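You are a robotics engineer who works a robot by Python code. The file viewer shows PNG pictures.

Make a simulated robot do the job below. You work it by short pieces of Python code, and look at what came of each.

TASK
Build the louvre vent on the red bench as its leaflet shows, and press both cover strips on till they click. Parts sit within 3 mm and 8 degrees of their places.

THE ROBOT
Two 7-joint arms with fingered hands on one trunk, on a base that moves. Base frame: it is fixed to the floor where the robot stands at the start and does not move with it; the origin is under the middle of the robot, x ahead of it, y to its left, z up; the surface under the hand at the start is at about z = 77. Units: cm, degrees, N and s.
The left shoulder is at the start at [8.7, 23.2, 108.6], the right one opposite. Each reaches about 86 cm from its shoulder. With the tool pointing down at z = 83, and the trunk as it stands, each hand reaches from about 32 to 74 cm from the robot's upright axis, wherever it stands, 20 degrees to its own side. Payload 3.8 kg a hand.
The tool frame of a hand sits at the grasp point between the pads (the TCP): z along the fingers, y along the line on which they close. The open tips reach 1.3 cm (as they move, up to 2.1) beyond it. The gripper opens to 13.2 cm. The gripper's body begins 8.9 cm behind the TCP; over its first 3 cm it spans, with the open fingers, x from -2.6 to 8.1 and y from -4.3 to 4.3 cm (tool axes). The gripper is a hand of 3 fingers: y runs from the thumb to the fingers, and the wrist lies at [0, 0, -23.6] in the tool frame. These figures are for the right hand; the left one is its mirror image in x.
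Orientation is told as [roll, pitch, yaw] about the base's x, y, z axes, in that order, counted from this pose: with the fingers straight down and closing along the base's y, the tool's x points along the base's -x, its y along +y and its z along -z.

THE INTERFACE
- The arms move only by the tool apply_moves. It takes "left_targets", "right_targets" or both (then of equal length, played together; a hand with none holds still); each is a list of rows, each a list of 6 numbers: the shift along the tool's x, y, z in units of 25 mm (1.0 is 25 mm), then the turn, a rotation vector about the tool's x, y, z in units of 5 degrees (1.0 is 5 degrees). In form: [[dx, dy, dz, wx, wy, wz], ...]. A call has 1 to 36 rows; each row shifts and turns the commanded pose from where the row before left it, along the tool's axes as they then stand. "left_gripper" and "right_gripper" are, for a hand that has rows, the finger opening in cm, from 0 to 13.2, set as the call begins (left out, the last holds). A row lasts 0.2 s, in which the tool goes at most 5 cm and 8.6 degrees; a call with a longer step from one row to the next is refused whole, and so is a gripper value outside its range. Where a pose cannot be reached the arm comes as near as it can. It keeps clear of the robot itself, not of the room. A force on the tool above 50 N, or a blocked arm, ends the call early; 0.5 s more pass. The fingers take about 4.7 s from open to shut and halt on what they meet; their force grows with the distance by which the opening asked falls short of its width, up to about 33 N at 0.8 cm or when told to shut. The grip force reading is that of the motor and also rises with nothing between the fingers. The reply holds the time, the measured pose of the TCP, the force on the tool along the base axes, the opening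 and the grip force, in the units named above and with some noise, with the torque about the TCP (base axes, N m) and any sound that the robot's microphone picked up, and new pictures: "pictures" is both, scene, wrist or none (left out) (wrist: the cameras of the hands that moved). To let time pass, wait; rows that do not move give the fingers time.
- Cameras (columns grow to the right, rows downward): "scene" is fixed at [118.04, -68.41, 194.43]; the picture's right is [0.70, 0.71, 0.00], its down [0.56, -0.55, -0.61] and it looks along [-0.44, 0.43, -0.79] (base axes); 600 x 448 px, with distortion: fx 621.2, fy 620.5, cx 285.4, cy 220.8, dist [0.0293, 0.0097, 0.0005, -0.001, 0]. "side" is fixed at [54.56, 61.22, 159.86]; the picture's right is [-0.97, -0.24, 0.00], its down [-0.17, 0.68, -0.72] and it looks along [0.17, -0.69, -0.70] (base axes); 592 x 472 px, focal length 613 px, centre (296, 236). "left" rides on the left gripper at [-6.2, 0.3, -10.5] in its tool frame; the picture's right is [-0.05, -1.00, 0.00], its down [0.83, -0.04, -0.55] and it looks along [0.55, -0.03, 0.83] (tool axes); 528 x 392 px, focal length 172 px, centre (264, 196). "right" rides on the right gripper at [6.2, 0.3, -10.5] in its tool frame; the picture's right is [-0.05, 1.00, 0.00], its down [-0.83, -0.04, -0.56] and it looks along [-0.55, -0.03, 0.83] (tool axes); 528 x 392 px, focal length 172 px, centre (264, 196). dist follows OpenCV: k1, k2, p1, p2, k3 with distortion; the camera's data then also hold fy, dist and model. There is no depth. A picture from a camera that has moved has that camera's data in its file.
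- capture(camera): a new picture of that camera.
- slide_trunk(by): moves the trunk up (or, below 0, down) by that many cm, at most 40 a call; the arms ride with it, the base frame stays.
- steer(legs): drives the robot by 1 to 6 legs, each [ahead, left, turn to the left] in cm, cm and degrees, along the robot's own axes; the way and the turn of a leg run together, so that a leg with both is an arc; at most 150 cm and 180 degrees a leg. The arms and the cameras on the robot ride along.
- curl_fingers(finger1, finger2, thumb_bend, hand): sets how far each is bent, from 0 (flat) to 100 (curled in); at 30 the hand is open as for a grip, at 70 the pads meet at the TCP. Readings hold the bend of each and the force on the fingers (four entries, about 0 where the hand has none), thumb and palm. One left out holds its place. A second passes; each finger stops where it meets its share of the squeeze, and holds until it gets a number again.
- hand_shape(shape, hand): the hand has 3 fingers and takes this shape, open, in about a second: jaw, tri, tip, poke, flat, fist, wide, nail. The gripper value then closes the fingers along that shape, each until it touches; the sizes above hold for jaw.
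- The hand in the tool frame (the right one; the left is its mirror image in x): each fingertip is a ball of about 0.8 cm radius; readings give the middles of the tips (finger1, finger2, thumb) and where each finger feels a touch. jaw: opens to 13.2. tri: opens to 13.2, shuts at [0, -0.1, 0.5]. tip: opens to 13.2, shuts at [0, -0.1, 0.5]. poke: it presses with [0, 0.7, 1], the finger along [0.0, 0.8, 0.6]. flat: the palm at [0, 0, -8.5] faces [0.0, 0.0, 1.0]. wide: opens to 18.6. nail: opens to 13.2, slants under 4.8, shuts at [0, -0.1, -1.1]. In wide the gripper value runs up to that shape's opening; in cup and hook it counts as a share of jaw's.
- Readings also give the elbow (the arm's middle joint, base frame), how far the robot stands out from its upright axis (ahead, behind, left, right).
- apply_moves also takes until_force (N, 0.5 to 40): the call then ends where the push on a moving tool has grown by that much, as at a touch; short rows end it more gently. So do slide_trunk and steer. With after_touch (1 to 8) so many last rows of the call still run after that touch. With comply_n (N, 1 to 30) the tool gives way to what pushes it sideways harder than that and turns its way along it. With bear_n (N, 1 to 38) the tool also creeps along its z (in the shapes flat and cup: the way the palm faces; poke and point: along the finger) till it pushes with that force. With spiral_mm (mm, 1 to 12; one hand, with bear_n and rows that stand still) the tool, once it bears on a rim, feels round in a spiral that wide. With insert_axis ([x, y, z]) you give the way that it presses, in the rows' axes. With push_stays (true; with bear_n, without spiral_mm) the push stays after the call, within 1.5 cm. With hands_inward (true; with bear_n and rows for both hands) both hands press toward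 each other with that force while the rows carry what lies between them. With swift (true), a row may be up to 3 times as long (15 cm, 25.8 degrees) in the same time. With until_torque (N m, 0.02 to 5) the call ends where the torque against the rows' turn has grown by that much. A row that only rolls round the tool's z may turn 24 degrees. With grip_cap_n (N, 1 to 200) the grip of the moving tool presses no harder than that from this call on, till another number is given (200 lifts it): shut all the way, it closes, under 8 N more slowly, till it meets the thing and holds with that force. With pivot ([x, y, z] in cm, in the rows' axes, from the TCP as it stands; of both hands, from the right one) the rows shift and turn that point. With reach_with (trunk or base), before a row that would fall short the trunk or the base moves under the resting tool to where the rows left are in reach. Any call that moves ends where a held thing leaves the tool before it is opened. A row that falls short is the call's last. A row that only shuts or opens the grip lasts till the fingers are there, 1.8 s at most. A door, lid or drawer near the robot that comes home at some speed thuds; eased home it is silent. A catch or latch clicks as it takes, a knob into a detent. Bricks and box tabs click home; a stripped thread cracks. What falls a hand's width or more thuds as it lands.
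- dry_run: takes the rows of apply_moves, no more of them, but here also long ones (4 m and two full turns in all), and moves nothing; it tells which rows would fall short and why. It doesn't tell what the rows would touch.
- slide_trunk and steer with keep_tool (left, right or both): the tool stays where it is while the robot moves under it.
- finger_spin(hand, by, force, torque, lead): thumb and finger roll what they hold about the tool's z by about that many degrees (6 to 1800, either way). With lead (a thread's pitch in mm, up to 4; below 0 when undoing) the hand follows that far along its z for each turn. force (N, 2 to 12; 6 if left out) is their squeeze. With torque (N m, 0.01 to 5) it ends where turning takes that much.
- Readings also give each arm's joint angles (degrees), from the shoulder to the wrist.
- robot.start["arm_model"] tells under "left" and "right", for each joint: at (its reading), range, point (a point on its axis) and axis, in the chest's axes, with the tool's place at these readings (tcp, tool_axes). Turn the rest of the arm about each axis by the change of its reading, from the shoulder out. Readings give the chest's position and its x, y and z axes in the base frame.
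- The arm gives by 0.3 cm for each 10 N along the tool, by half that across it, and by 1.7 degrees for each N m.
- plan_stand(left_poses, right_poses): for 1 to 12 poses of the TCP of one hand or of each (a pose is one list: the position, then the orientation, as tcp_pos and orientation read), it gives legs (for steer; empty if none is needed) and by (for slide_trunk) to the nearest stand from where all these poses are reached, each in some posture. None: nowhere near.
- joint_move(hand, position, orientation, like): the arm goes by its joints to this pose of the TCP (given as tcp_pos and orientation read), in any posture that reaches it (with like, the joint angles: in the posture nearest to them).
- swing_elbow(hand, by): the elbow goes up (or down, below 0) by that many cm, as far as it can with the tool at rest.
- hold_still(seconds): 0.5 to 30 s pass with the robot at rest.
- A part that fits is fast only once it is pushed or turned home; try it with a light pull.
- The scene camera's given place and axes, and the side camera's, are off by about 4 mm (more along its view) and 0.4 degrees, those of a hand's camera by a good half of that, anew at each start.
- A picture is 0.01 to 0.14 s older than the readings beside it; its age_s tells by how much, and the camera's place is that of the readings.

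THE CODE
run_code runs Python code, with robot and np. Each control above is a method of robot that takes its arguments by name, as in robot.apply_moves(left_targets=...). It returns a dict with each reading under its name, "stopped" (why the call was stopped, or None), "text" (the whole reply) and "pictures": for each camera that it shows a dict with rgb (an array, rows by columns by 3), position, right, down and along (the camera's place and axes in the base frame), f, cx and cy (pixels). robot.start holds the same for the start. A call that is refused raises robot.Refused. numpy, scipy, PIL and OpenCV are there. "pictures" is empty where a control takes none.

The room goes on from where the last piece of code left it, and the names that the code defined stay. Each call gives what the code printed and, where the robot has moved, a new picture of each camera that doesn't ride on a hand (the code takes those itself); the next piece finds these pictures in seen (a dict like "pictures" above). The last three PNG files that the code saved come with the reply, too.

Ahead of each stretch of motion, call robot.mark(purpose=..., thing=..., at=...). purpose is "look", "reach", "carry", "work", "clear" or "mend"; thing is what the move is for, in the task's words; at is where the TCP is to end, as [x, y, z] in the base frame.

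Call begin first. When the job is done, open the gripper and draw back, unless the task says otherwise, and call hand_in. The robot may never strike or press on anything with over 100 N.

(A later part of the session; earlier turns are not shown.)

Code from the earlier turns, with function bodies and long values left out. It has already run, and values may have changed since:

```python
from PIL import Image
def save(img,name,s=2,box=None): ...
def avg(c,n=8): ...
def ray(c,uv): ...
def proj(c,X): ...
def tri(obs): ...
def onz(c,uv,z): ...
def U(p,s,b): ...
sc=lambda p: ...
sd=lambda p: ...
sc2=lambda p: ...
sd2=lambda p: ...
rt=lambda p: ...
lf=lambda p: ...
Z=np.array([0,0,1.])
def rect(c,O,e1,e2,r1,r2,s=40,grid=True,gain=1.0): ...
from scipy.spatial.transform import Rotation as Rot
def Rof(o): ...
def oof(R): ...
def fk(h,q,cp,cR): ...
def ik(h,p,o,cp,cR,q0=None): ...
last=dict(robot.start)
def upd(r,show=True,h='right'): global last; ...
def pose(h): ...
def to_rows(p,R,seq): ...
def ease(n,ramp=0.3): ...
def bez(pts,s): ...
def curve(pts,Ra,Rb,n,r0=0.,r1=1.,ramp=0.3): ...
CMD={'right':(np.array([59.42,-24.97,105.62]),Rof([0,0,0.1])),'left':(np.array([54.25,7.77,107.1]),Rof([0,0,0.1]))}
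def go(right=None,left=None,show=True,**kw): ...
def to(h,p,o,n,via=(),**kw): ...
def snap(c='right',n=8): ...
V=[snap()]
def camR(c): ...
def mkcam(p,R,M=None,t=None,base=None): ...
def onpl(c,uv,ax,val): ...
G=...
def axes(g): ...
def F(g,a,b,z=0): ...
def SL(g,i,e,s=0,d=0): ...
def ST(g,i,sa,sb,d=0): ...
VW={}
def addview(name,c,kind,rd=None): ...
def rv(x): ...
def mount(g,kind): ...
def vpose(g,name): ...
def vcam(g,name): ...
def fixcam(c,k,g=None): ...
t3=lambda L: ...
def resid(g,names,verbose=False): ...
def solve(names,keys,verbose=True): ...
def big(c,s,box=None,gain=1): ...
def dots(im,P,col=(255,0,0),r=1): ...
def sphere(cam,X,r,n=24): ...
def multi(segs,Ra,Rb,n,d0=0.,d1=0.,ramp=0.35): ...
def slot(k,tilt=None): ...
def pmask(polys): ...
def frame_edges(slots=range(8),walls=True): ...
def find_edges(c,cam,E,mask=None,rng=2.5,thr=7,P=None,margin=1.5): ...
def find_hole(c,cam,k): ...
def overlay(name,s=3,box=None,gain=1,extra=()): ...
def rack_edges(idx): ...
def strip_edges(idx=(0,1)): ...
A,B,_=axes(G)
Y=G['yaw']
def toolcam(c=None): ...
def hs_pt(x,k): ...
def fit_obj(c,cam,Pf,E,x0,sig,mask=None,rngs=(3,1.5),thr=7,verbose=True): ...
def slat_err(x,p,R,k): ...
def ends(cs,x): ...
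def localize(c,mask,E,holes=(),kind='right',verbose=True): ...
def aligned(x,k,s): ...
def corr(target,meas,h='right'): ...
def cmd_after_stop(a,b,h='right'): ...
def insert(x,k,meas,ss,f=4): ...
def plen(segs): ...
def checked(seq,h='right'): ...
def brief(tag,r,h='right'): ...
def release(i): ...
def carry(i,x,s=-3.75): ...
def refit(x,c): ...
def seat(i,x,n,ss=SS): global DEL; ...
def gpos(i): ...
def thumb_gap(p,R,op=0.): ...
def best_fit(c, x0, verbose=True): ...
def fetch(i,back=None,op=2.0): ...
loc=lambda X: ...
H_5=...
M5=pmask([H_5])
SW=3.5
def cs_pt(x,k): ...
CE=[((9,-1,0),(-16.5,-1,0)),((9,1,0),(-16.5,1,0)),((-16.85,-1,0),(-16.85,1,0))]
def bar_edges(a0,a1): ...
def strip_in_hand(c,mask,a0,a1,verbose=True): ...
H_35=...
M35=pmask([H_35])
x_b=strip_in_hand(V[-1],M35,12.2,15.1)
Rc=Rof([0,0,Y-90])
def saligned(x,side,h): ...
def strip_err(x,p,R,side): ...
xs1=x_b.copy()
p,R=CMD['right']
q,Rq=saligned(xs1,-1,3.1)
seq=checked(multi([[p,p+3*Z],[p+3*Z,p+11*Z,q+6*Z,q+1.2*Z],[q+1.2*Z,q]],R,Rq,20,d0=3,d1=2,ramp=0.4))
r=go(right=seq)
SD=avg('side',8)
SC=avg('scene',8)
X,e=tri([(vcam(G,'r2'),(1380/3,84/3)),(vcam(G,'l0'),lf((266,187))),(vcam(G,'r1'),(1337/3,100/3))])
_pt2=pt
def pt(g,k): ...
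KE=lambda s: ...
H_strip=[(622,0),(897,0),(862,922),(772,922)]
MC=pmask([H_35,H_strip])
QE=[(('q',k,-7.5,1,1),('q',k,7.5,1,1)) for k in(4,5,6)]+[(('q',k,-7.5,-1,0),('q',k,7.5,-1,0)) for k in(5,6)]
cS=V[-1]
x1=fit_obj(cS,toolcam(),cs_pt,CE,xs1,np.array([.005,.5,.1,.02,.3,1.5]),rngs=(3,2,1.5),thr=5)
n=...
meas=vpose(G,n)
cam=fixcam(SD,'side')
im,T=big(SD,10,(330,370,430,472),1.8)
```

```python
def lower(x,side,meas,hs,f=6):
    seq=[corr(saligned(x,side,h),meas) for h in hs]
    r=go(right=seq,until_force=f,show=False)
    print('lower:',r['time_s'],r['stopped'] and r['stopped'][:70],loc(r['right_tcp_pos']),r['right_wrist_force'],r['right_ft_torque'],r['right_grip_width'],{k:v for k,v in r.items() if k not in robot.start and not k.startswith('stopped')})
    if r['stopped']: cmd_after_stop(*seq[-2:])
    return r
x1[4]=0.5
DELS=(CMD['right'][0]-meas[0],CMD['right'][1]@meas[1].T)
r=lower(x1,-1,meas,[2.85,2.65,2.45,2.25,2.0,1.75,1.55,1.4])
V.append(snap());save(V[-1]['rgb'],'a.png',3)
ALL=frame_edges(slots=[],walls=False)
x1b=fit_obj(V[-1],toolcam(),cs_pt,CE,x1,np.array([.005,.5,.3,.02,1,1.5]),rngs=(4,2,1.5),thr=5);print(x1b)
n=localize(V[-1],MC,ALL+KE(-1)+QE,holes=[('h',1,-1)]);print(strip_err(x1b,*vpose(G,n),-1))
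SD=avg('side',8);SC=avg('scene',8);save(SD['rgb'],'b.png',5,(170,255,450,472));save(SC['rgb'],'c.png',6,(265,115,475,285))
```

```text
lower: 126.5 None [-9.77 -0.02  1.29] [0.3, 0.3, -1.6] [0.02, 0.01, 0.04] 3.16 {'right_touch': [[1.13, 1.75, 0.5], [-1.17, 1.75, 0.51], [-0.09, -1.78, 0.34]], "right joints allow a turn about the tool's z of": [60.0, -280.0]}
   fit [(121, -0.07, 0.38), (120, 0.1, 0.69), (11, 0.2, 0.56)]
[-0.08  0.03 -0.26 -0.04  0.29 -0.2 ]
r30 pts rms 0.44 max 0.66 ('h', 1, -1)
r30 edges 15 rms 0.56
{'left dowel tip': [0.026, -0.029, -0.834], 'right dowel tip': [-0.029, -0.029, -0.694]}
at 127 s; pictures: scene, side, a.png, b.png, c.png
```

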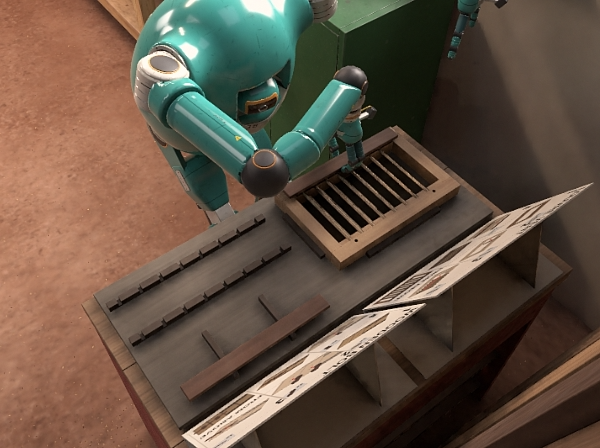

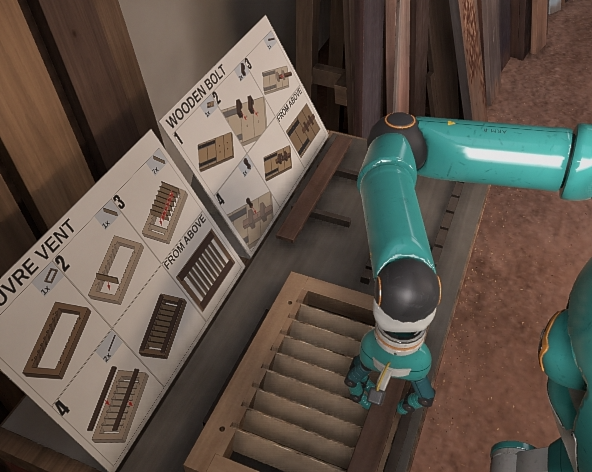

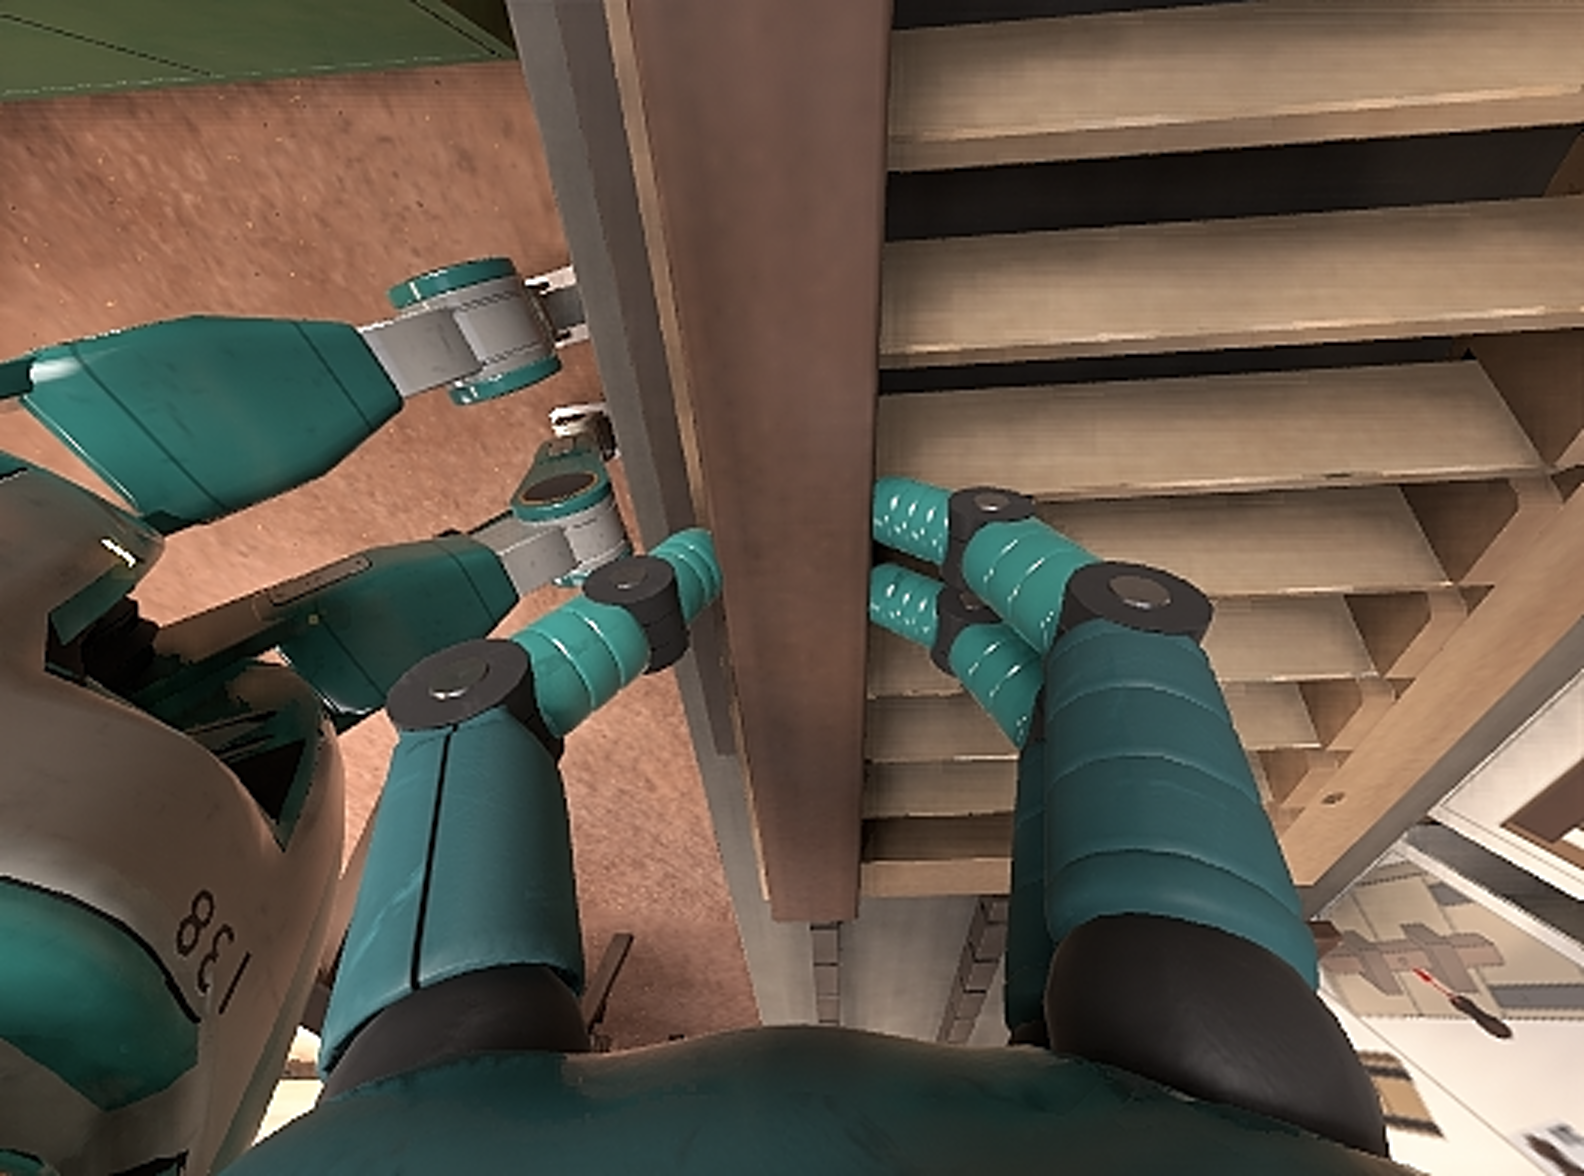

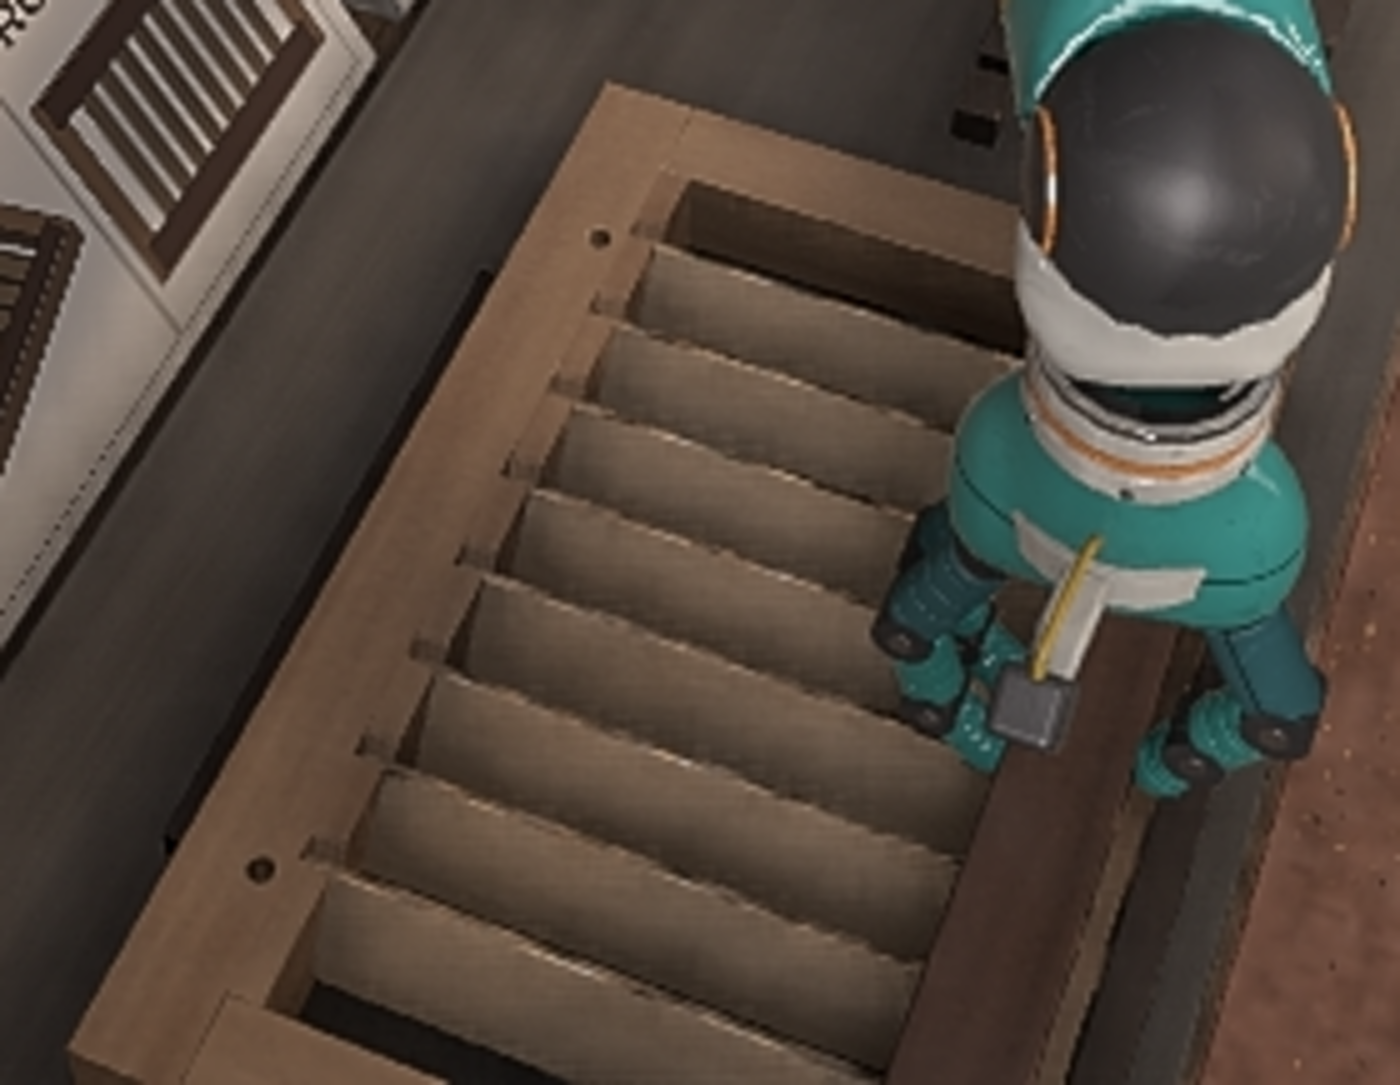

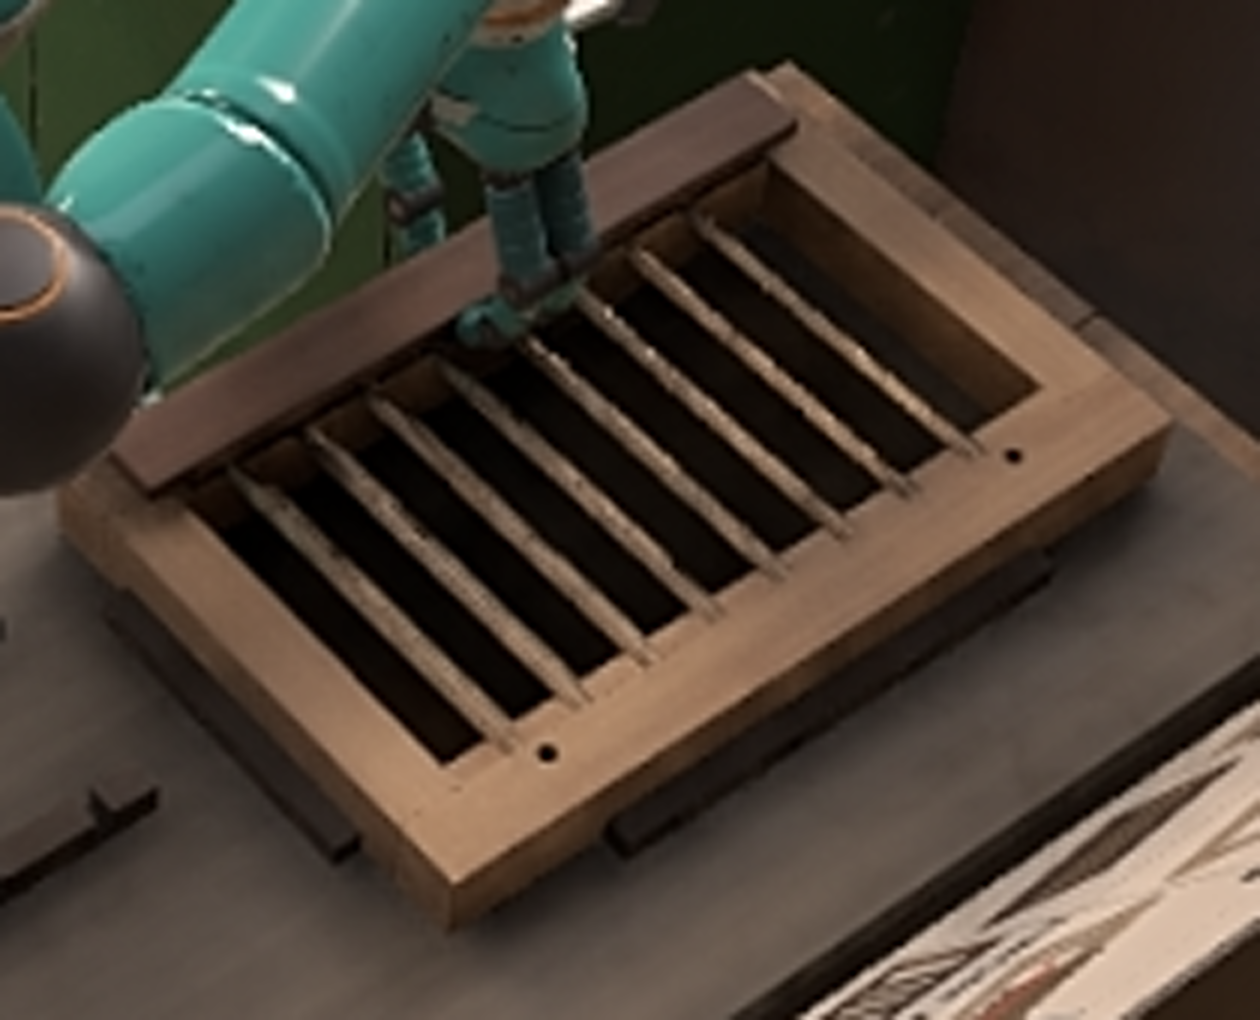

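```python
p,R=CMD['right'];robot.mark(purpose='clear',thing='first cover strip',at=(p+3*Z).tolist())
r=go(right=[CMD['right']],right_gripper=5.0,show=False);brief('open',r)
V.append(snap(n=4));xo=fit_obj(V[-1],toolcam(),cs_pt,CE,x1b,np.array([.005,.5,.3,.02,1,1.5]),rngs=(4,2,1.5),thr=5);n=localize(V[-1],pmask([H_5,H_strip]),ALL+KE(-1)+QE,holes=[('h',1,-1)]);print(strip_err(xo,*vpose(G,n),-1))
g=F(G,17.02,-43.55,G['cz']-G['zt']+0.03)
seq=checked(multi([[p,p+2.2*Z],[p+2.2*Z,p+7*Z,g+9*Z,g+2.5*Z],[g+2.5*Z,g]],R,Rof([0,0,Y-90.3]),20,d0=1.5,d1=2.5,ramp=0.4))
robot.mark(purpose='reach',thing='second cover strip',at=g.tolist())
r=go(right=seq,show=False);brief('reach',r);assert not r['stopped']
V.append(snap());save(V[-1]['rgb'],'a.png',2)
x_a=strip_in_hand(V[-1],M5,8,15)
assert abs(x_a[1])<0.3 and -0.3<x_a[2]<0.08
r=go(right=[CMD['right']],right_gripper=0,show=False);brief('shut',r);print(r['right_touch'],r['right_finger forces'])
assert r['right_grip_width']>2.8 and r['right_grip_force']>10
V.append(snap());xs2=strip_in_hand(V[-1],M35,8,15)
p,R=CMD['right'];q,Rq=saligned(xs2,1,3.1);q=q+0.08*A
seq=checked(multi([[p,p+3*Z],[p+3*Z,p+11*Z,q+6*Z,q+1.2*Z],[q+1.2*Z,q]],R,Rq,20,d0=3,d1=2,ramp=0.4))
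robot.mark(purpose='carry',thing='second cover strip',at=saligned(xs2,1,1.4)[0].tolist())
r=go(right=seq)
V.append(snap());save(V[-1]['rgb'],'b.png',3)
SD=avg('side',8);SC=avg('scene',8);save(SD['rgb'],'c.png',5,(170,255,450,472))
```

```text
open 127.7 None pos [53.58, 14.15, 83.45] ori [0.0, -0.3, -98.5] F [-0.06, -0.04, -0.36] w 4.91 0.1 {}
   fit [(110, -0.25, 0.48), (111, 0.29, 0.86), (8, 0.04, 0.63)]
r31 pts rms 0.24 max 0.35 ('h', 1, -1)
r31 edges 14 rms 0.56
{'left dowel tip': [-0.033, -0.11, -1.436], 'right dowel tip': [0.024, -0.096, -0.607]}
reach 132.0 None pos [73.91, -32.65, 81.21] ori [-0.1, -0.3, -98.5] F [0.7, -0.9, 0.8] w 4.92 0.1 {}
r32 edges 4 rms 0.52
   fit [(114, -0.12, 0.38), (114, 0.09, 0.66), (11, 0.05, 0.23)]
   prior [-0.02  0.    0.07 -0.08  0.39 -0.48] fit [-0.02  0.04 -0.04 -0.09  0.36 -0.36]
shut 133.4 None pos [73.91, -32.65, 81.23] ori [0.0, -0.3, -98.5] F [0.13, -0.07, 0.14] w 3.23 20.3 {}
[[1.11, 1.83, 0.48], [-1.2, 1.84, 0.54], [-0.01, -1.77, 0.3]] [9.1, 8.8, 0.0, 0.0, 18.0, 0.0]
r33 edges 4 rms 0.52
   fit [(111, -0.07, 0.43), (112, 0.01, 0.69), (11, -0.0, 0.2)]
   prior [-0.02  0.    0.08 -0.    0.39 -0.49] fit [-0.02 -0.02 -0.05  0.    0.42 -0.61]
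t 137.9 stop None tcp_pos=[72.97, 11.72, 85.09] orientation=[-0.1, -0.3, -98.5] wrist_force=[0.1, -0.2, -1.4] ft_torque=[0.0, 0.01, 0.0] grip_width=3.22 grip_force=20.3
    {'right_touch': [[1.1, 1.78, 0.54], [-1.17, 1.81, 0.52], [-0.03, -1.75, 0.36]], "right joints allow a turn about the tool's z of": [100.0, -240.0]}
    right meas-target [-0.12  0.24 -0.15] [-0.1   0.12  0.07]
at 138 s; pictures: scene, side, a.png, b.png, c.png
```

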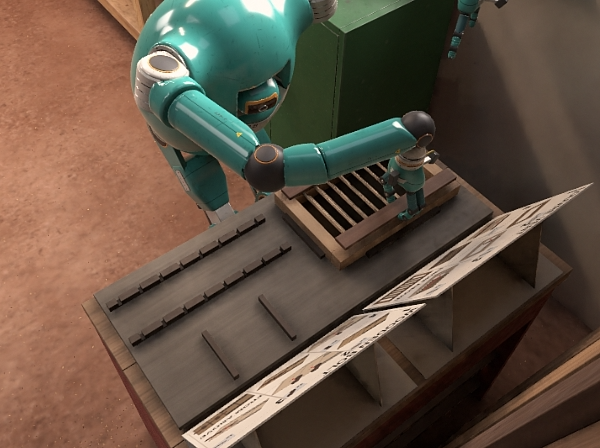

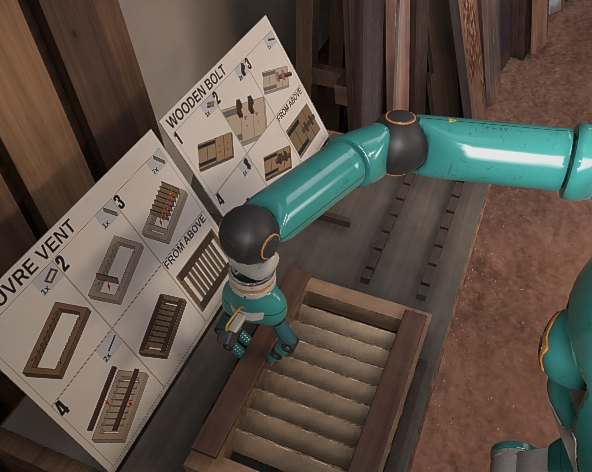

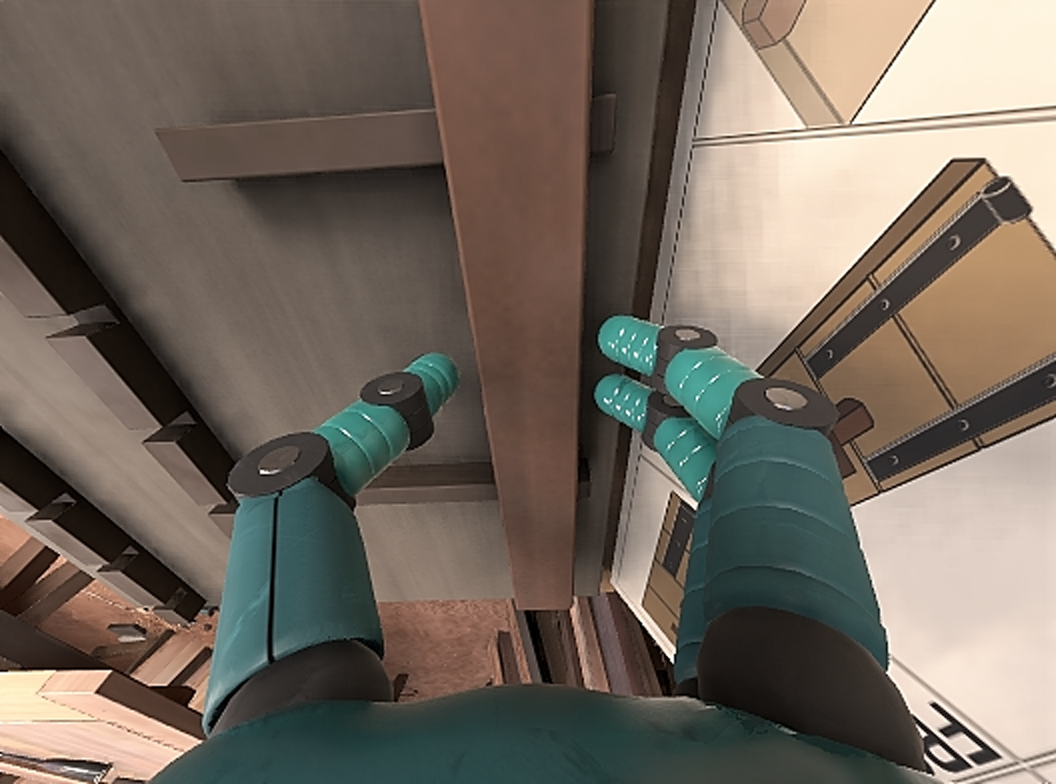

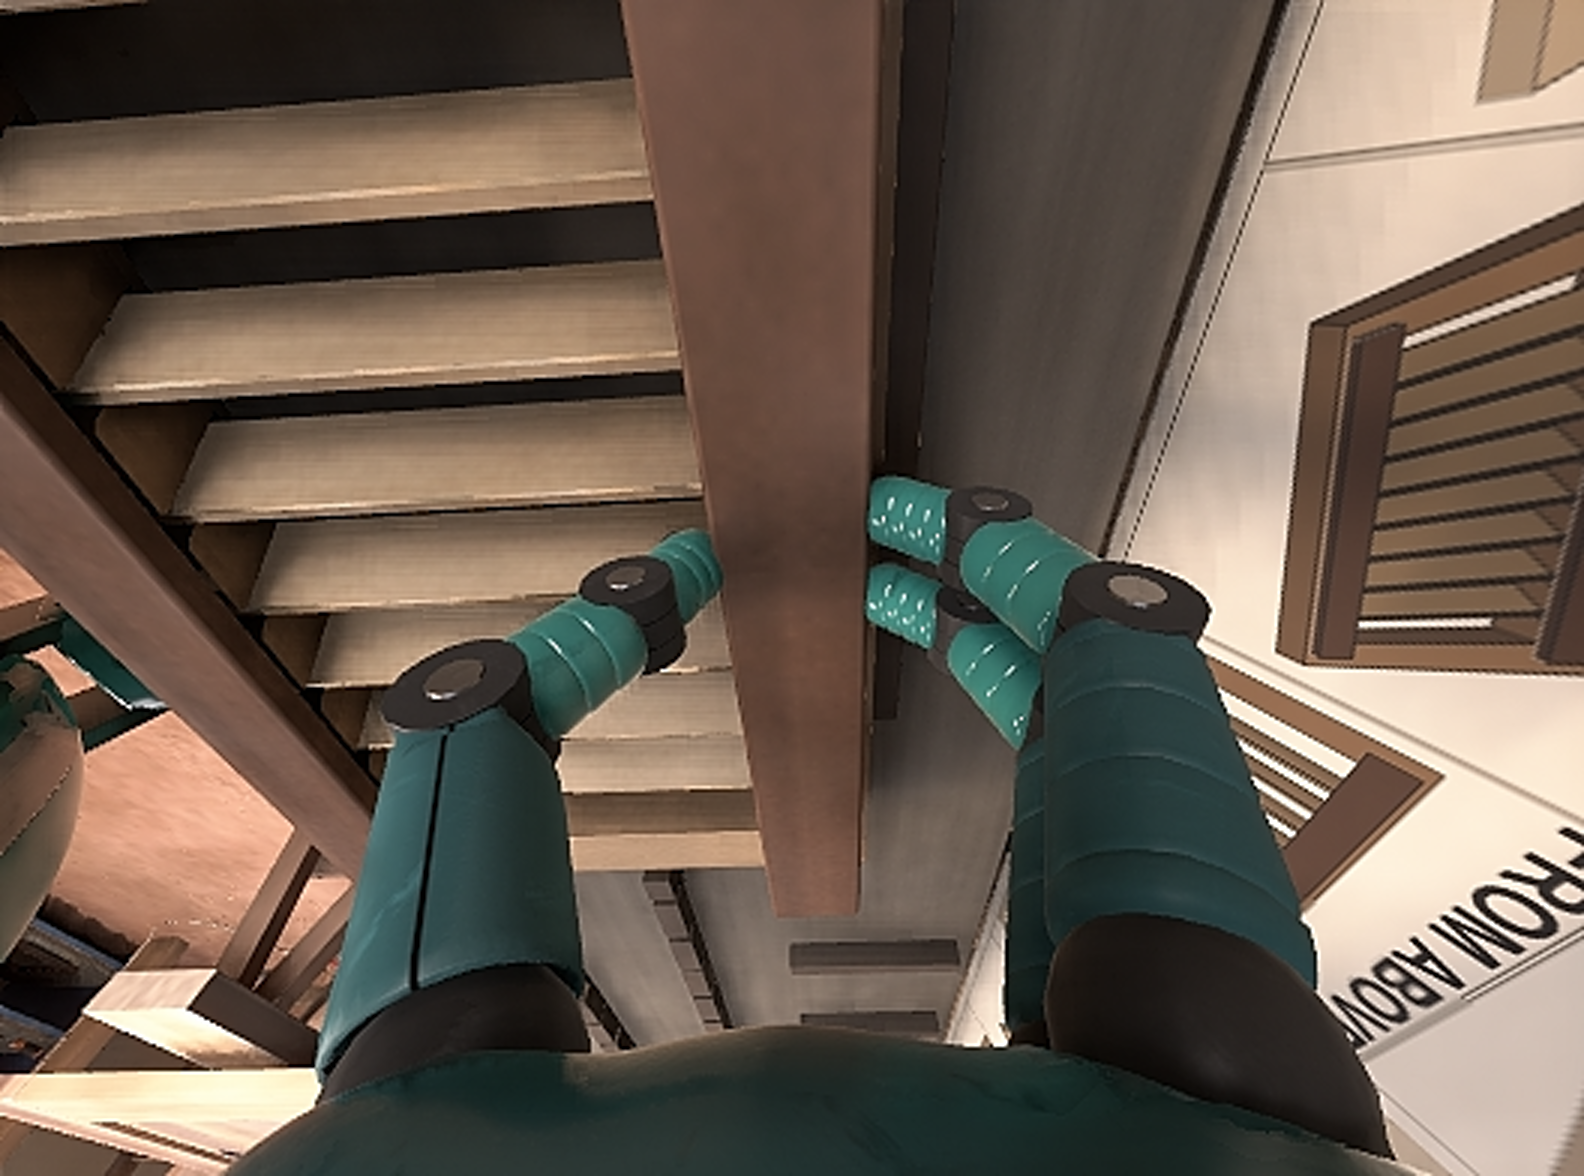

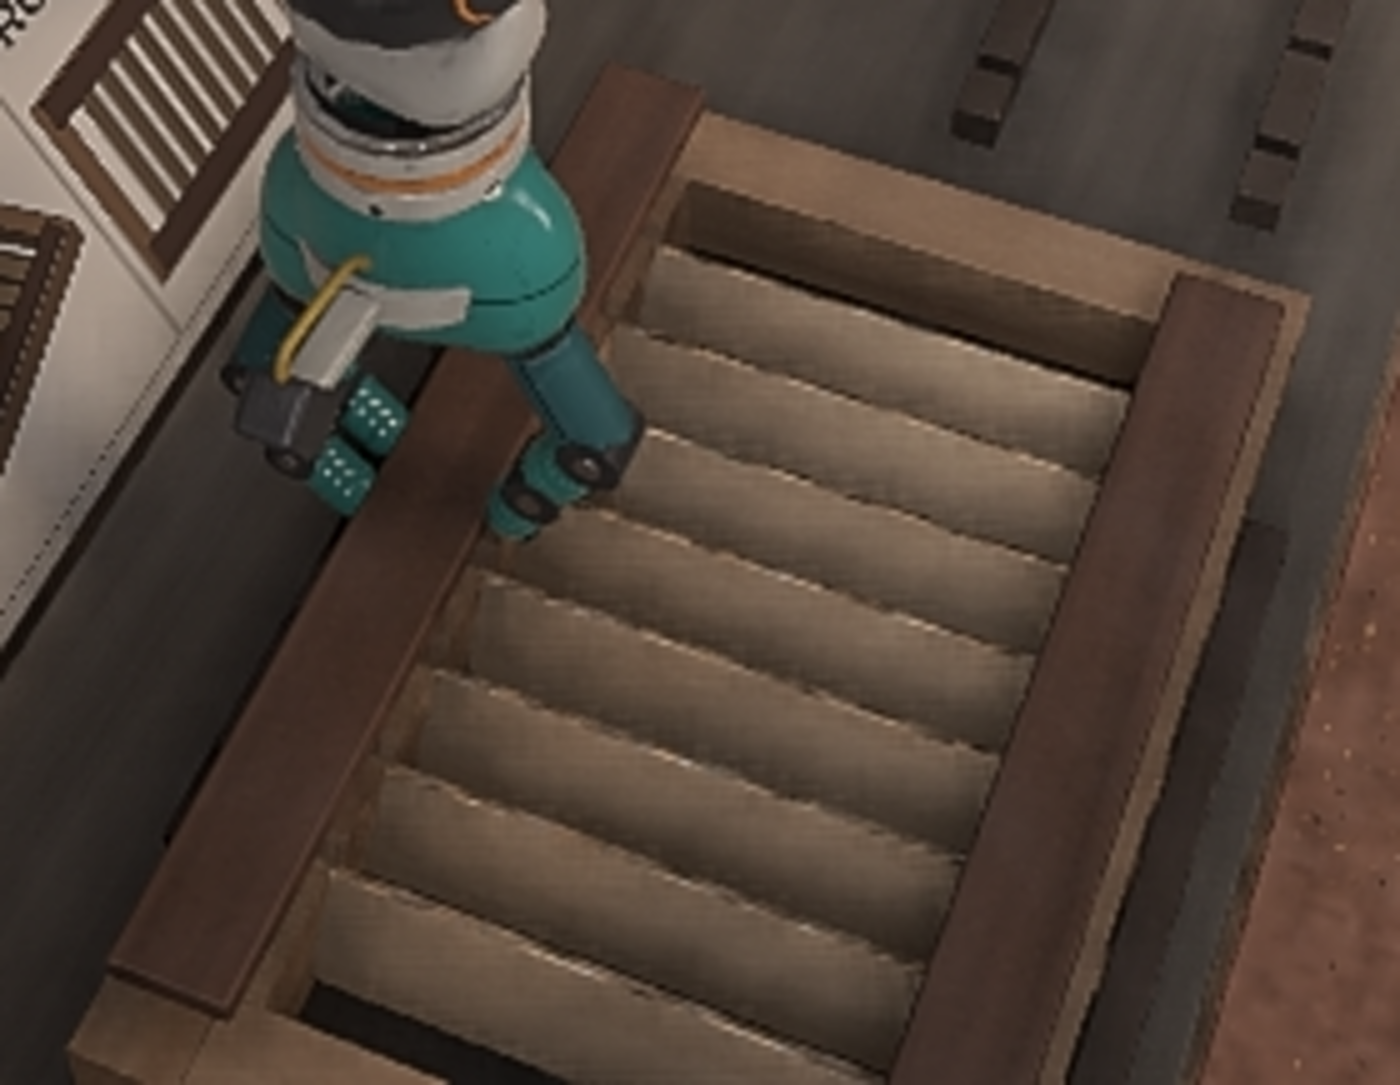

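```python
cS=V[-1]
CE2=[((9,-1,0),(-16.5,-1,0)),((9,1,0),(-16.5,1,0)),((-16.85,-1,0),(-16.85,1,0))]
x2=fit_obj(cS,toolcam(),cs_pt,CE2,xs2,np.array([.005,.5,.1,.02,.3,1.5]),rngs=(3,2,1.5),thr=5);print(xs2,x2)
MC2=pmask([H_35,[(622,0),(880,0),(855,922),(772,922)]])
FE=[(('o',-1,-1),('o',1,-1)),(('i',-1,-1),('i',1,-1)),(('o',1,-1),('o',1,1))]
NE=[(('n',-1,k,1,0),('n',-1,k+1,-1,0)) for k in range(1,6)]
for nm,E in [('reading',[]),('frame',FE+NE),('all',FE+NE+KE(1)+QE),('nocleat',FE+NE+QE)]:
    n=localize(cS,MC2,E);print(nm,strip_err(x2,*vpose(G,n),1),oof(vpose(G,n)[1]))
Image.fromarray(overlay(n,gain=1.5)).save('a.png')
meas=vpose(G,n)
def wstrip(x,k): return F(G,x[0],x[1],x[2])+Rc@rv(x[3:6])@np.array([k[0],k[1]*SW/2,k[2]])
cam=fixcam(SC,'scene');im,T=big(SC,10,(330,170,470,260),1.6)
dots(im,T(proj(cam,[meas[0]+meas[1]@cs_pt(x2,(u,s,z)) for u in(-16.95,16.95) for s,z in((-1,0),(1,0),(1,1))])),r=2);Image.fromarray(im).save('b.png')
cam=fixcam(SD,'side');ims=[]
for box in [(180,400,250,470),(260,258,330,328)]:
    im,T=big(SD,11,box,1.8)
    dots(im,T(proj(cam,[meas[0]+meas[1]@cs_pt(x2,(u,s,z)) for u in(-16.95,-14,-11,11,14,16.95) for s,z in((-1,0),(1,0),(-1,1))])),r=2);ims.append(im)
Image.fromarray(np.vstack([np.hstack(ims),np.hstack([big(c,11,(250,0,320,50),1.6)[0] for c in V[-2:]])])).save('c.png')
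```

```text
fit [(117, -0.02, 0.37), (115, 0.02, 0.49), (9, 0.01, 0.41)]
[-0.02 -0.02 -0.05  0.    0.42 -0.61] [-0.02 -0.03 -0.04  0.    0.16 -0.66]
reading {'left dowel tip': [-0.072, 0.185, 0.624], 'right dowel tip': [0.02, 0.185, 0.707]} [ -0.07  -0.36 -98.4 ]
r35 edges 8 rms 0.24
frame {'left dowel tip': [-0.178, 0.095, 0.601], 'right dowel tip': [-0.071, 0.095, 0.724]} [ -0.05  -0.45 -98.36]
r36 edges 14 rms 0.55
all {'left dowel tip': [-0.18, 0.075, 0.555], 'right dowel tip': [-0.063, 0.075, 0.722]} [ -0.11  -0.56 -98.34]
r37 edges 13 rms 0.56
nocleat {'left dowel tip': [-0.185, 0.076, 0.547], 'right dowel tip': [-0.065, 0.077, 0.718]} [ -0.13  -0.57 -98.33]
at 138 s; pictures: a.png, b.png, c.png
```

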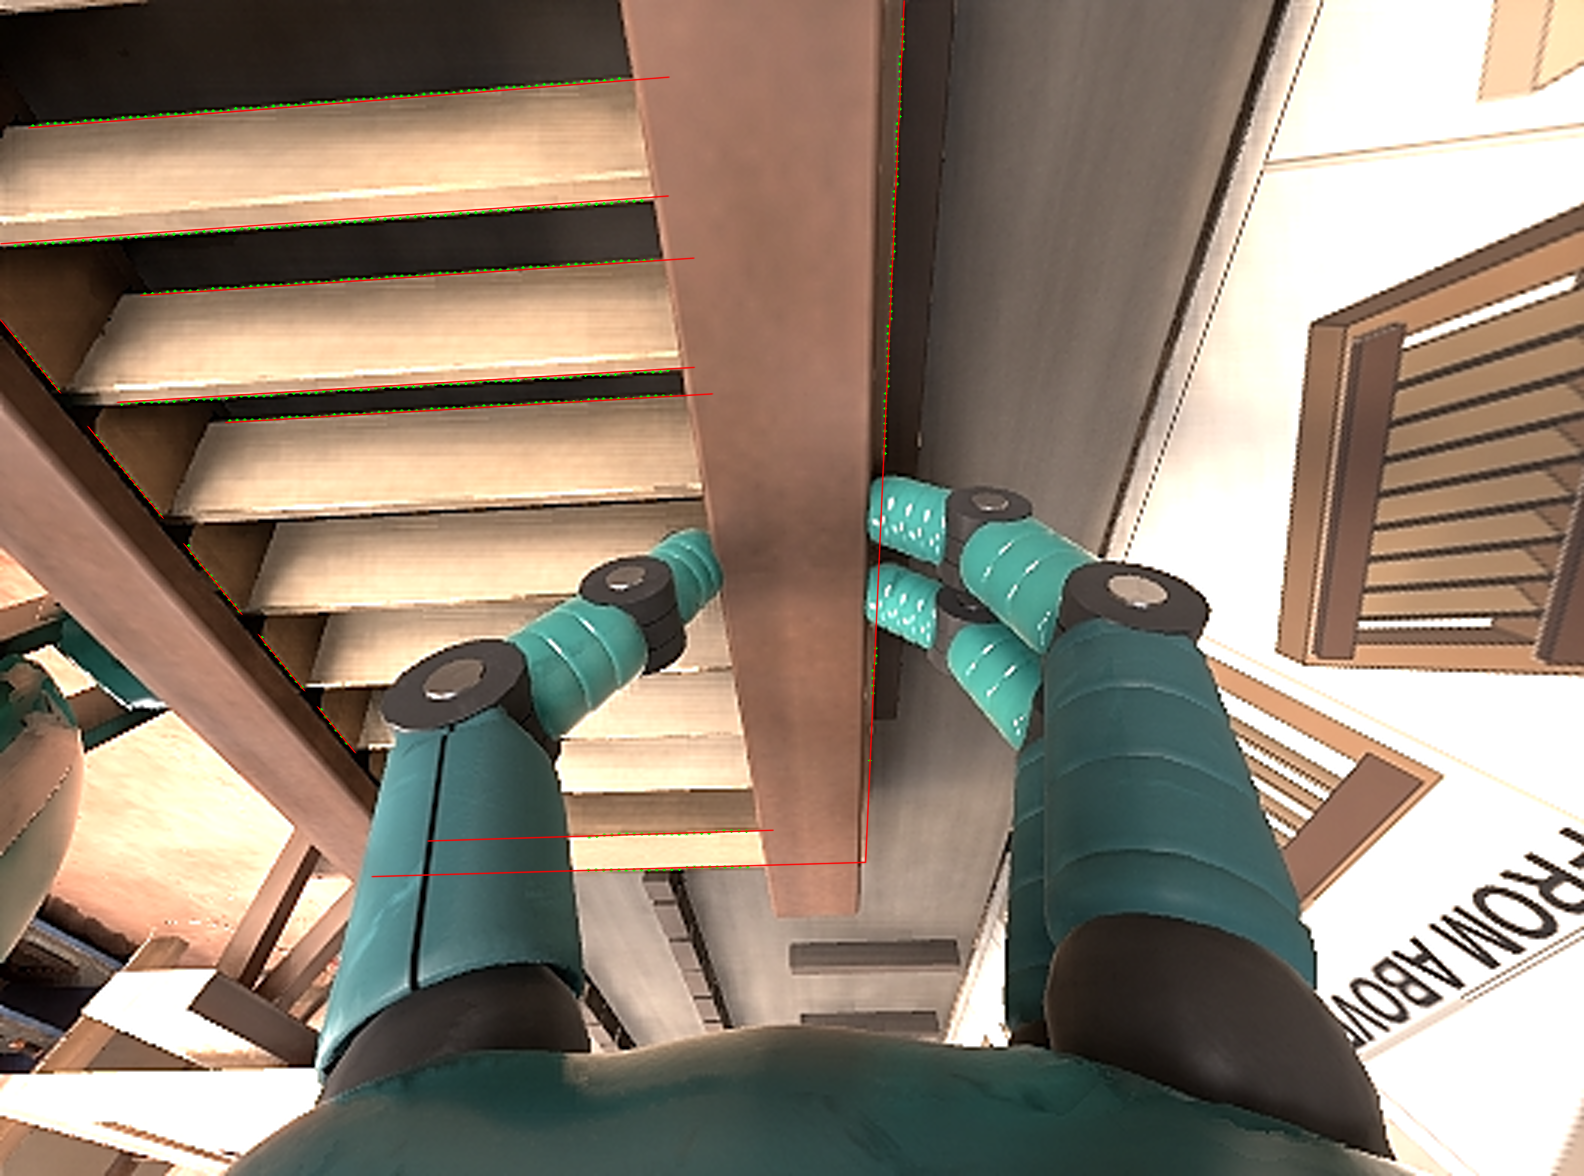

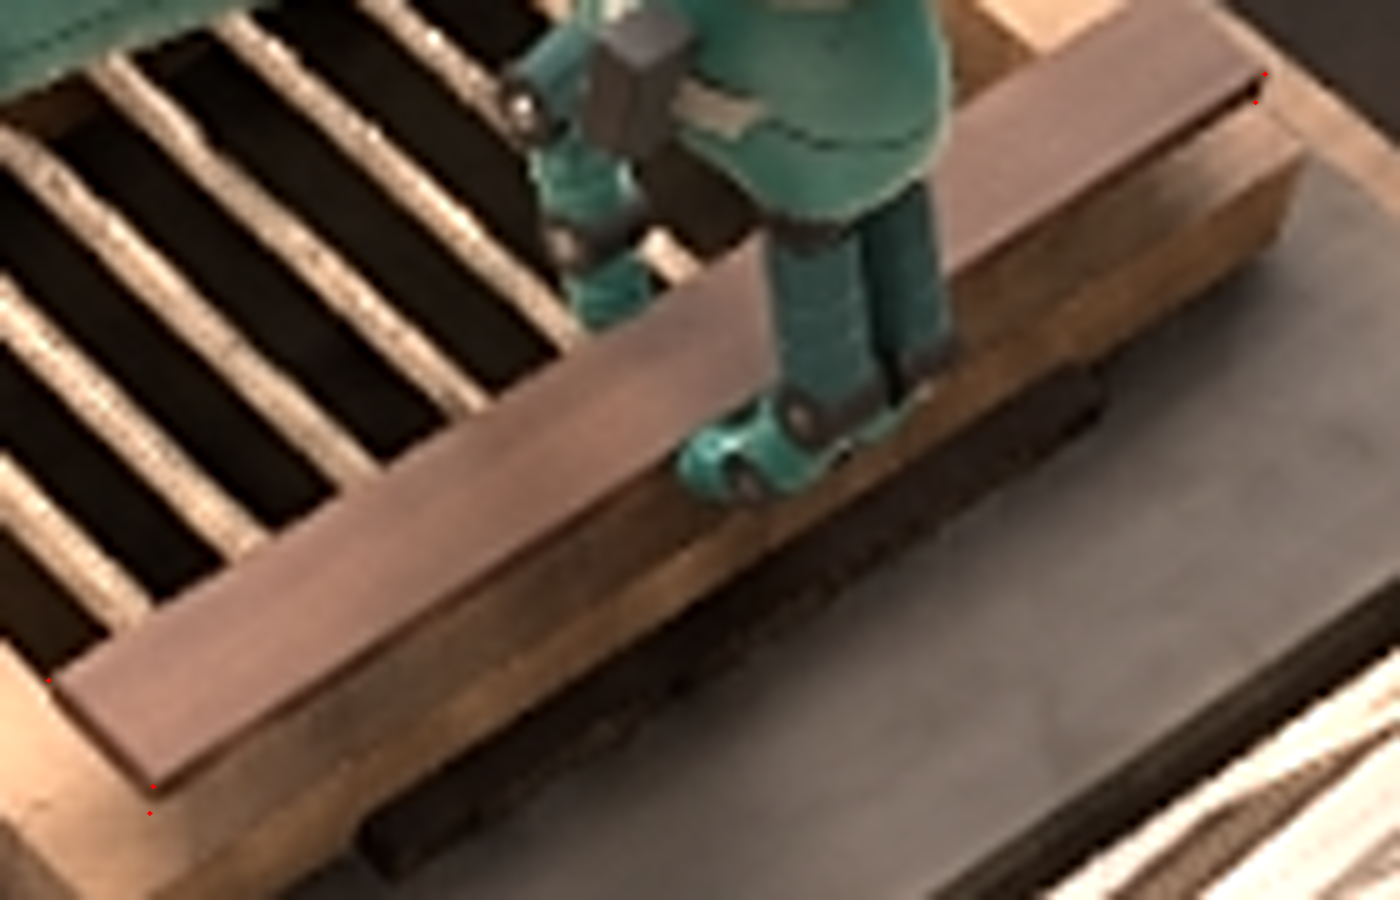

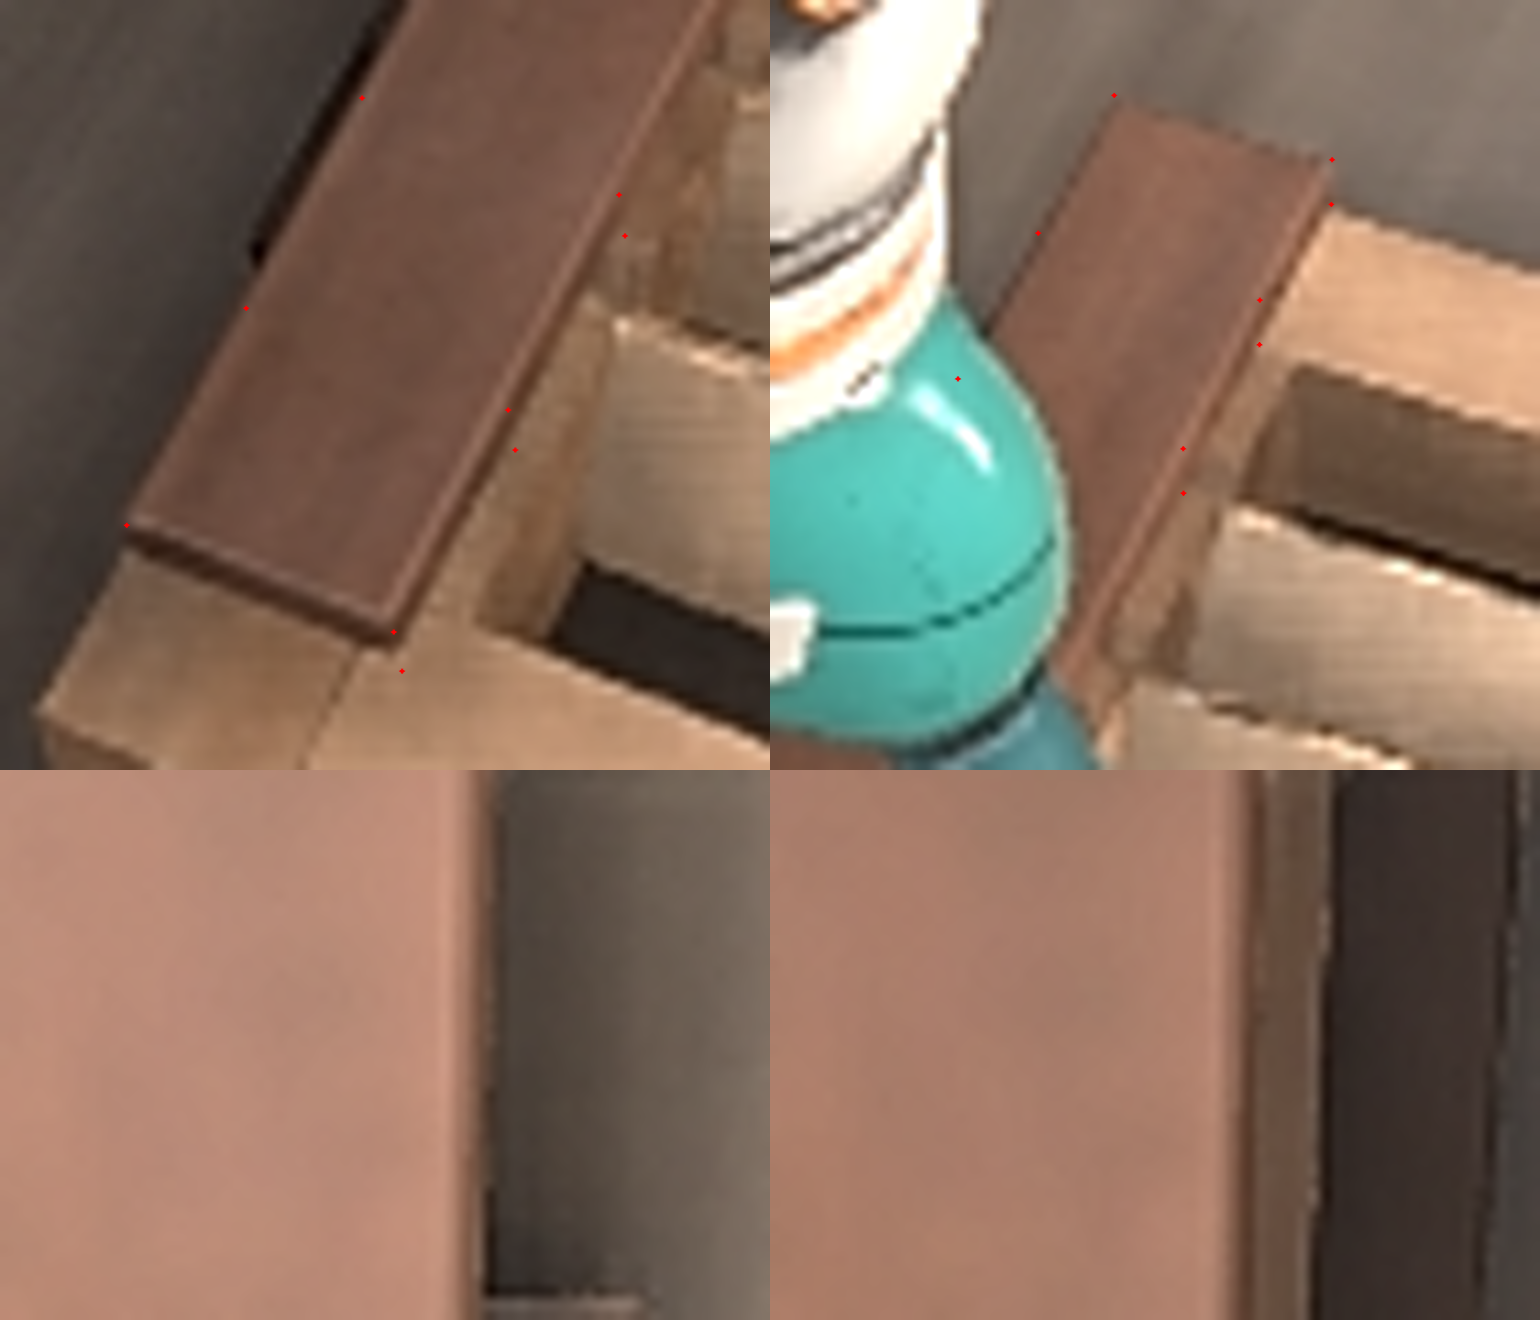

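```python
x2[4]=0.42;x2[2]=-0.05
r=lower(x2,1,meas,[2.8,2.6,2.4,2.2,1.95,1.7,1.5,1.35])
V.append(snap());save(V[-1]['rgb'],'a.png',3)
x2b=fit_obj(V[-1],toolcam(),cs_pt,CE,x2,np.array([.005,.5,.3,.02,1,1.5]),rngs=(4,2,1.5),thr=5);print(x2b)
n=localize(V[-1],MC2,FE+NE+QE);print(strip_err(x2b,*vpose(G,n),1))
SD=avg('side',8);SC=avg('scene',8);save(SD['rgb'],'b.png',5,(170,255,450,472));save(SC['rgb'],'c.png',6,(265,115,475,285))
print(last['right_joint angles'],last['left_joint angles'],last['left_tcp_pos'],CMD['left'][0],CMD['right'][0]-pose('right')[0])
```

```text
lower: 139.8 None [ 9.92 -0.01  1.41] [0.0, -0.7, 1.2] [0.03, -0.05, 0.01] 3.21 {'right_touch': [[1.18, 1.76, 0.75], [-1.16, 1.76, 0.53], [-0.03, -1.84, 0.41]], "right joints allow a turn about the tool's z of": [100.0, -240.0]}
   fit [(117, -0.05, 0.33), (119, 0.03, 0.54), (10, 0.02, 0.22)]
[-0.02 -0.07 -0.03  0.    0.25 -0.8 ]
r38 edges 12 rms 0.6
{'left dowel tip': [0.003, -0.032, -0.979], 'right dowel tip': [-0.008, -0.032, -0.842]}
[111.3, 29.0, -68.4, 71.6, 84.7, -94.1, 74.9] [108.0, 122.1, -71.9, 112.4, -69.3, 94.0, -52.4] [53.85, 56.99, 97.04] [54. 57. 97.] [ 0.1  -0.07  0.05]
at 140 s; pictures: scene, side, a.png, b.png, c.png
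```

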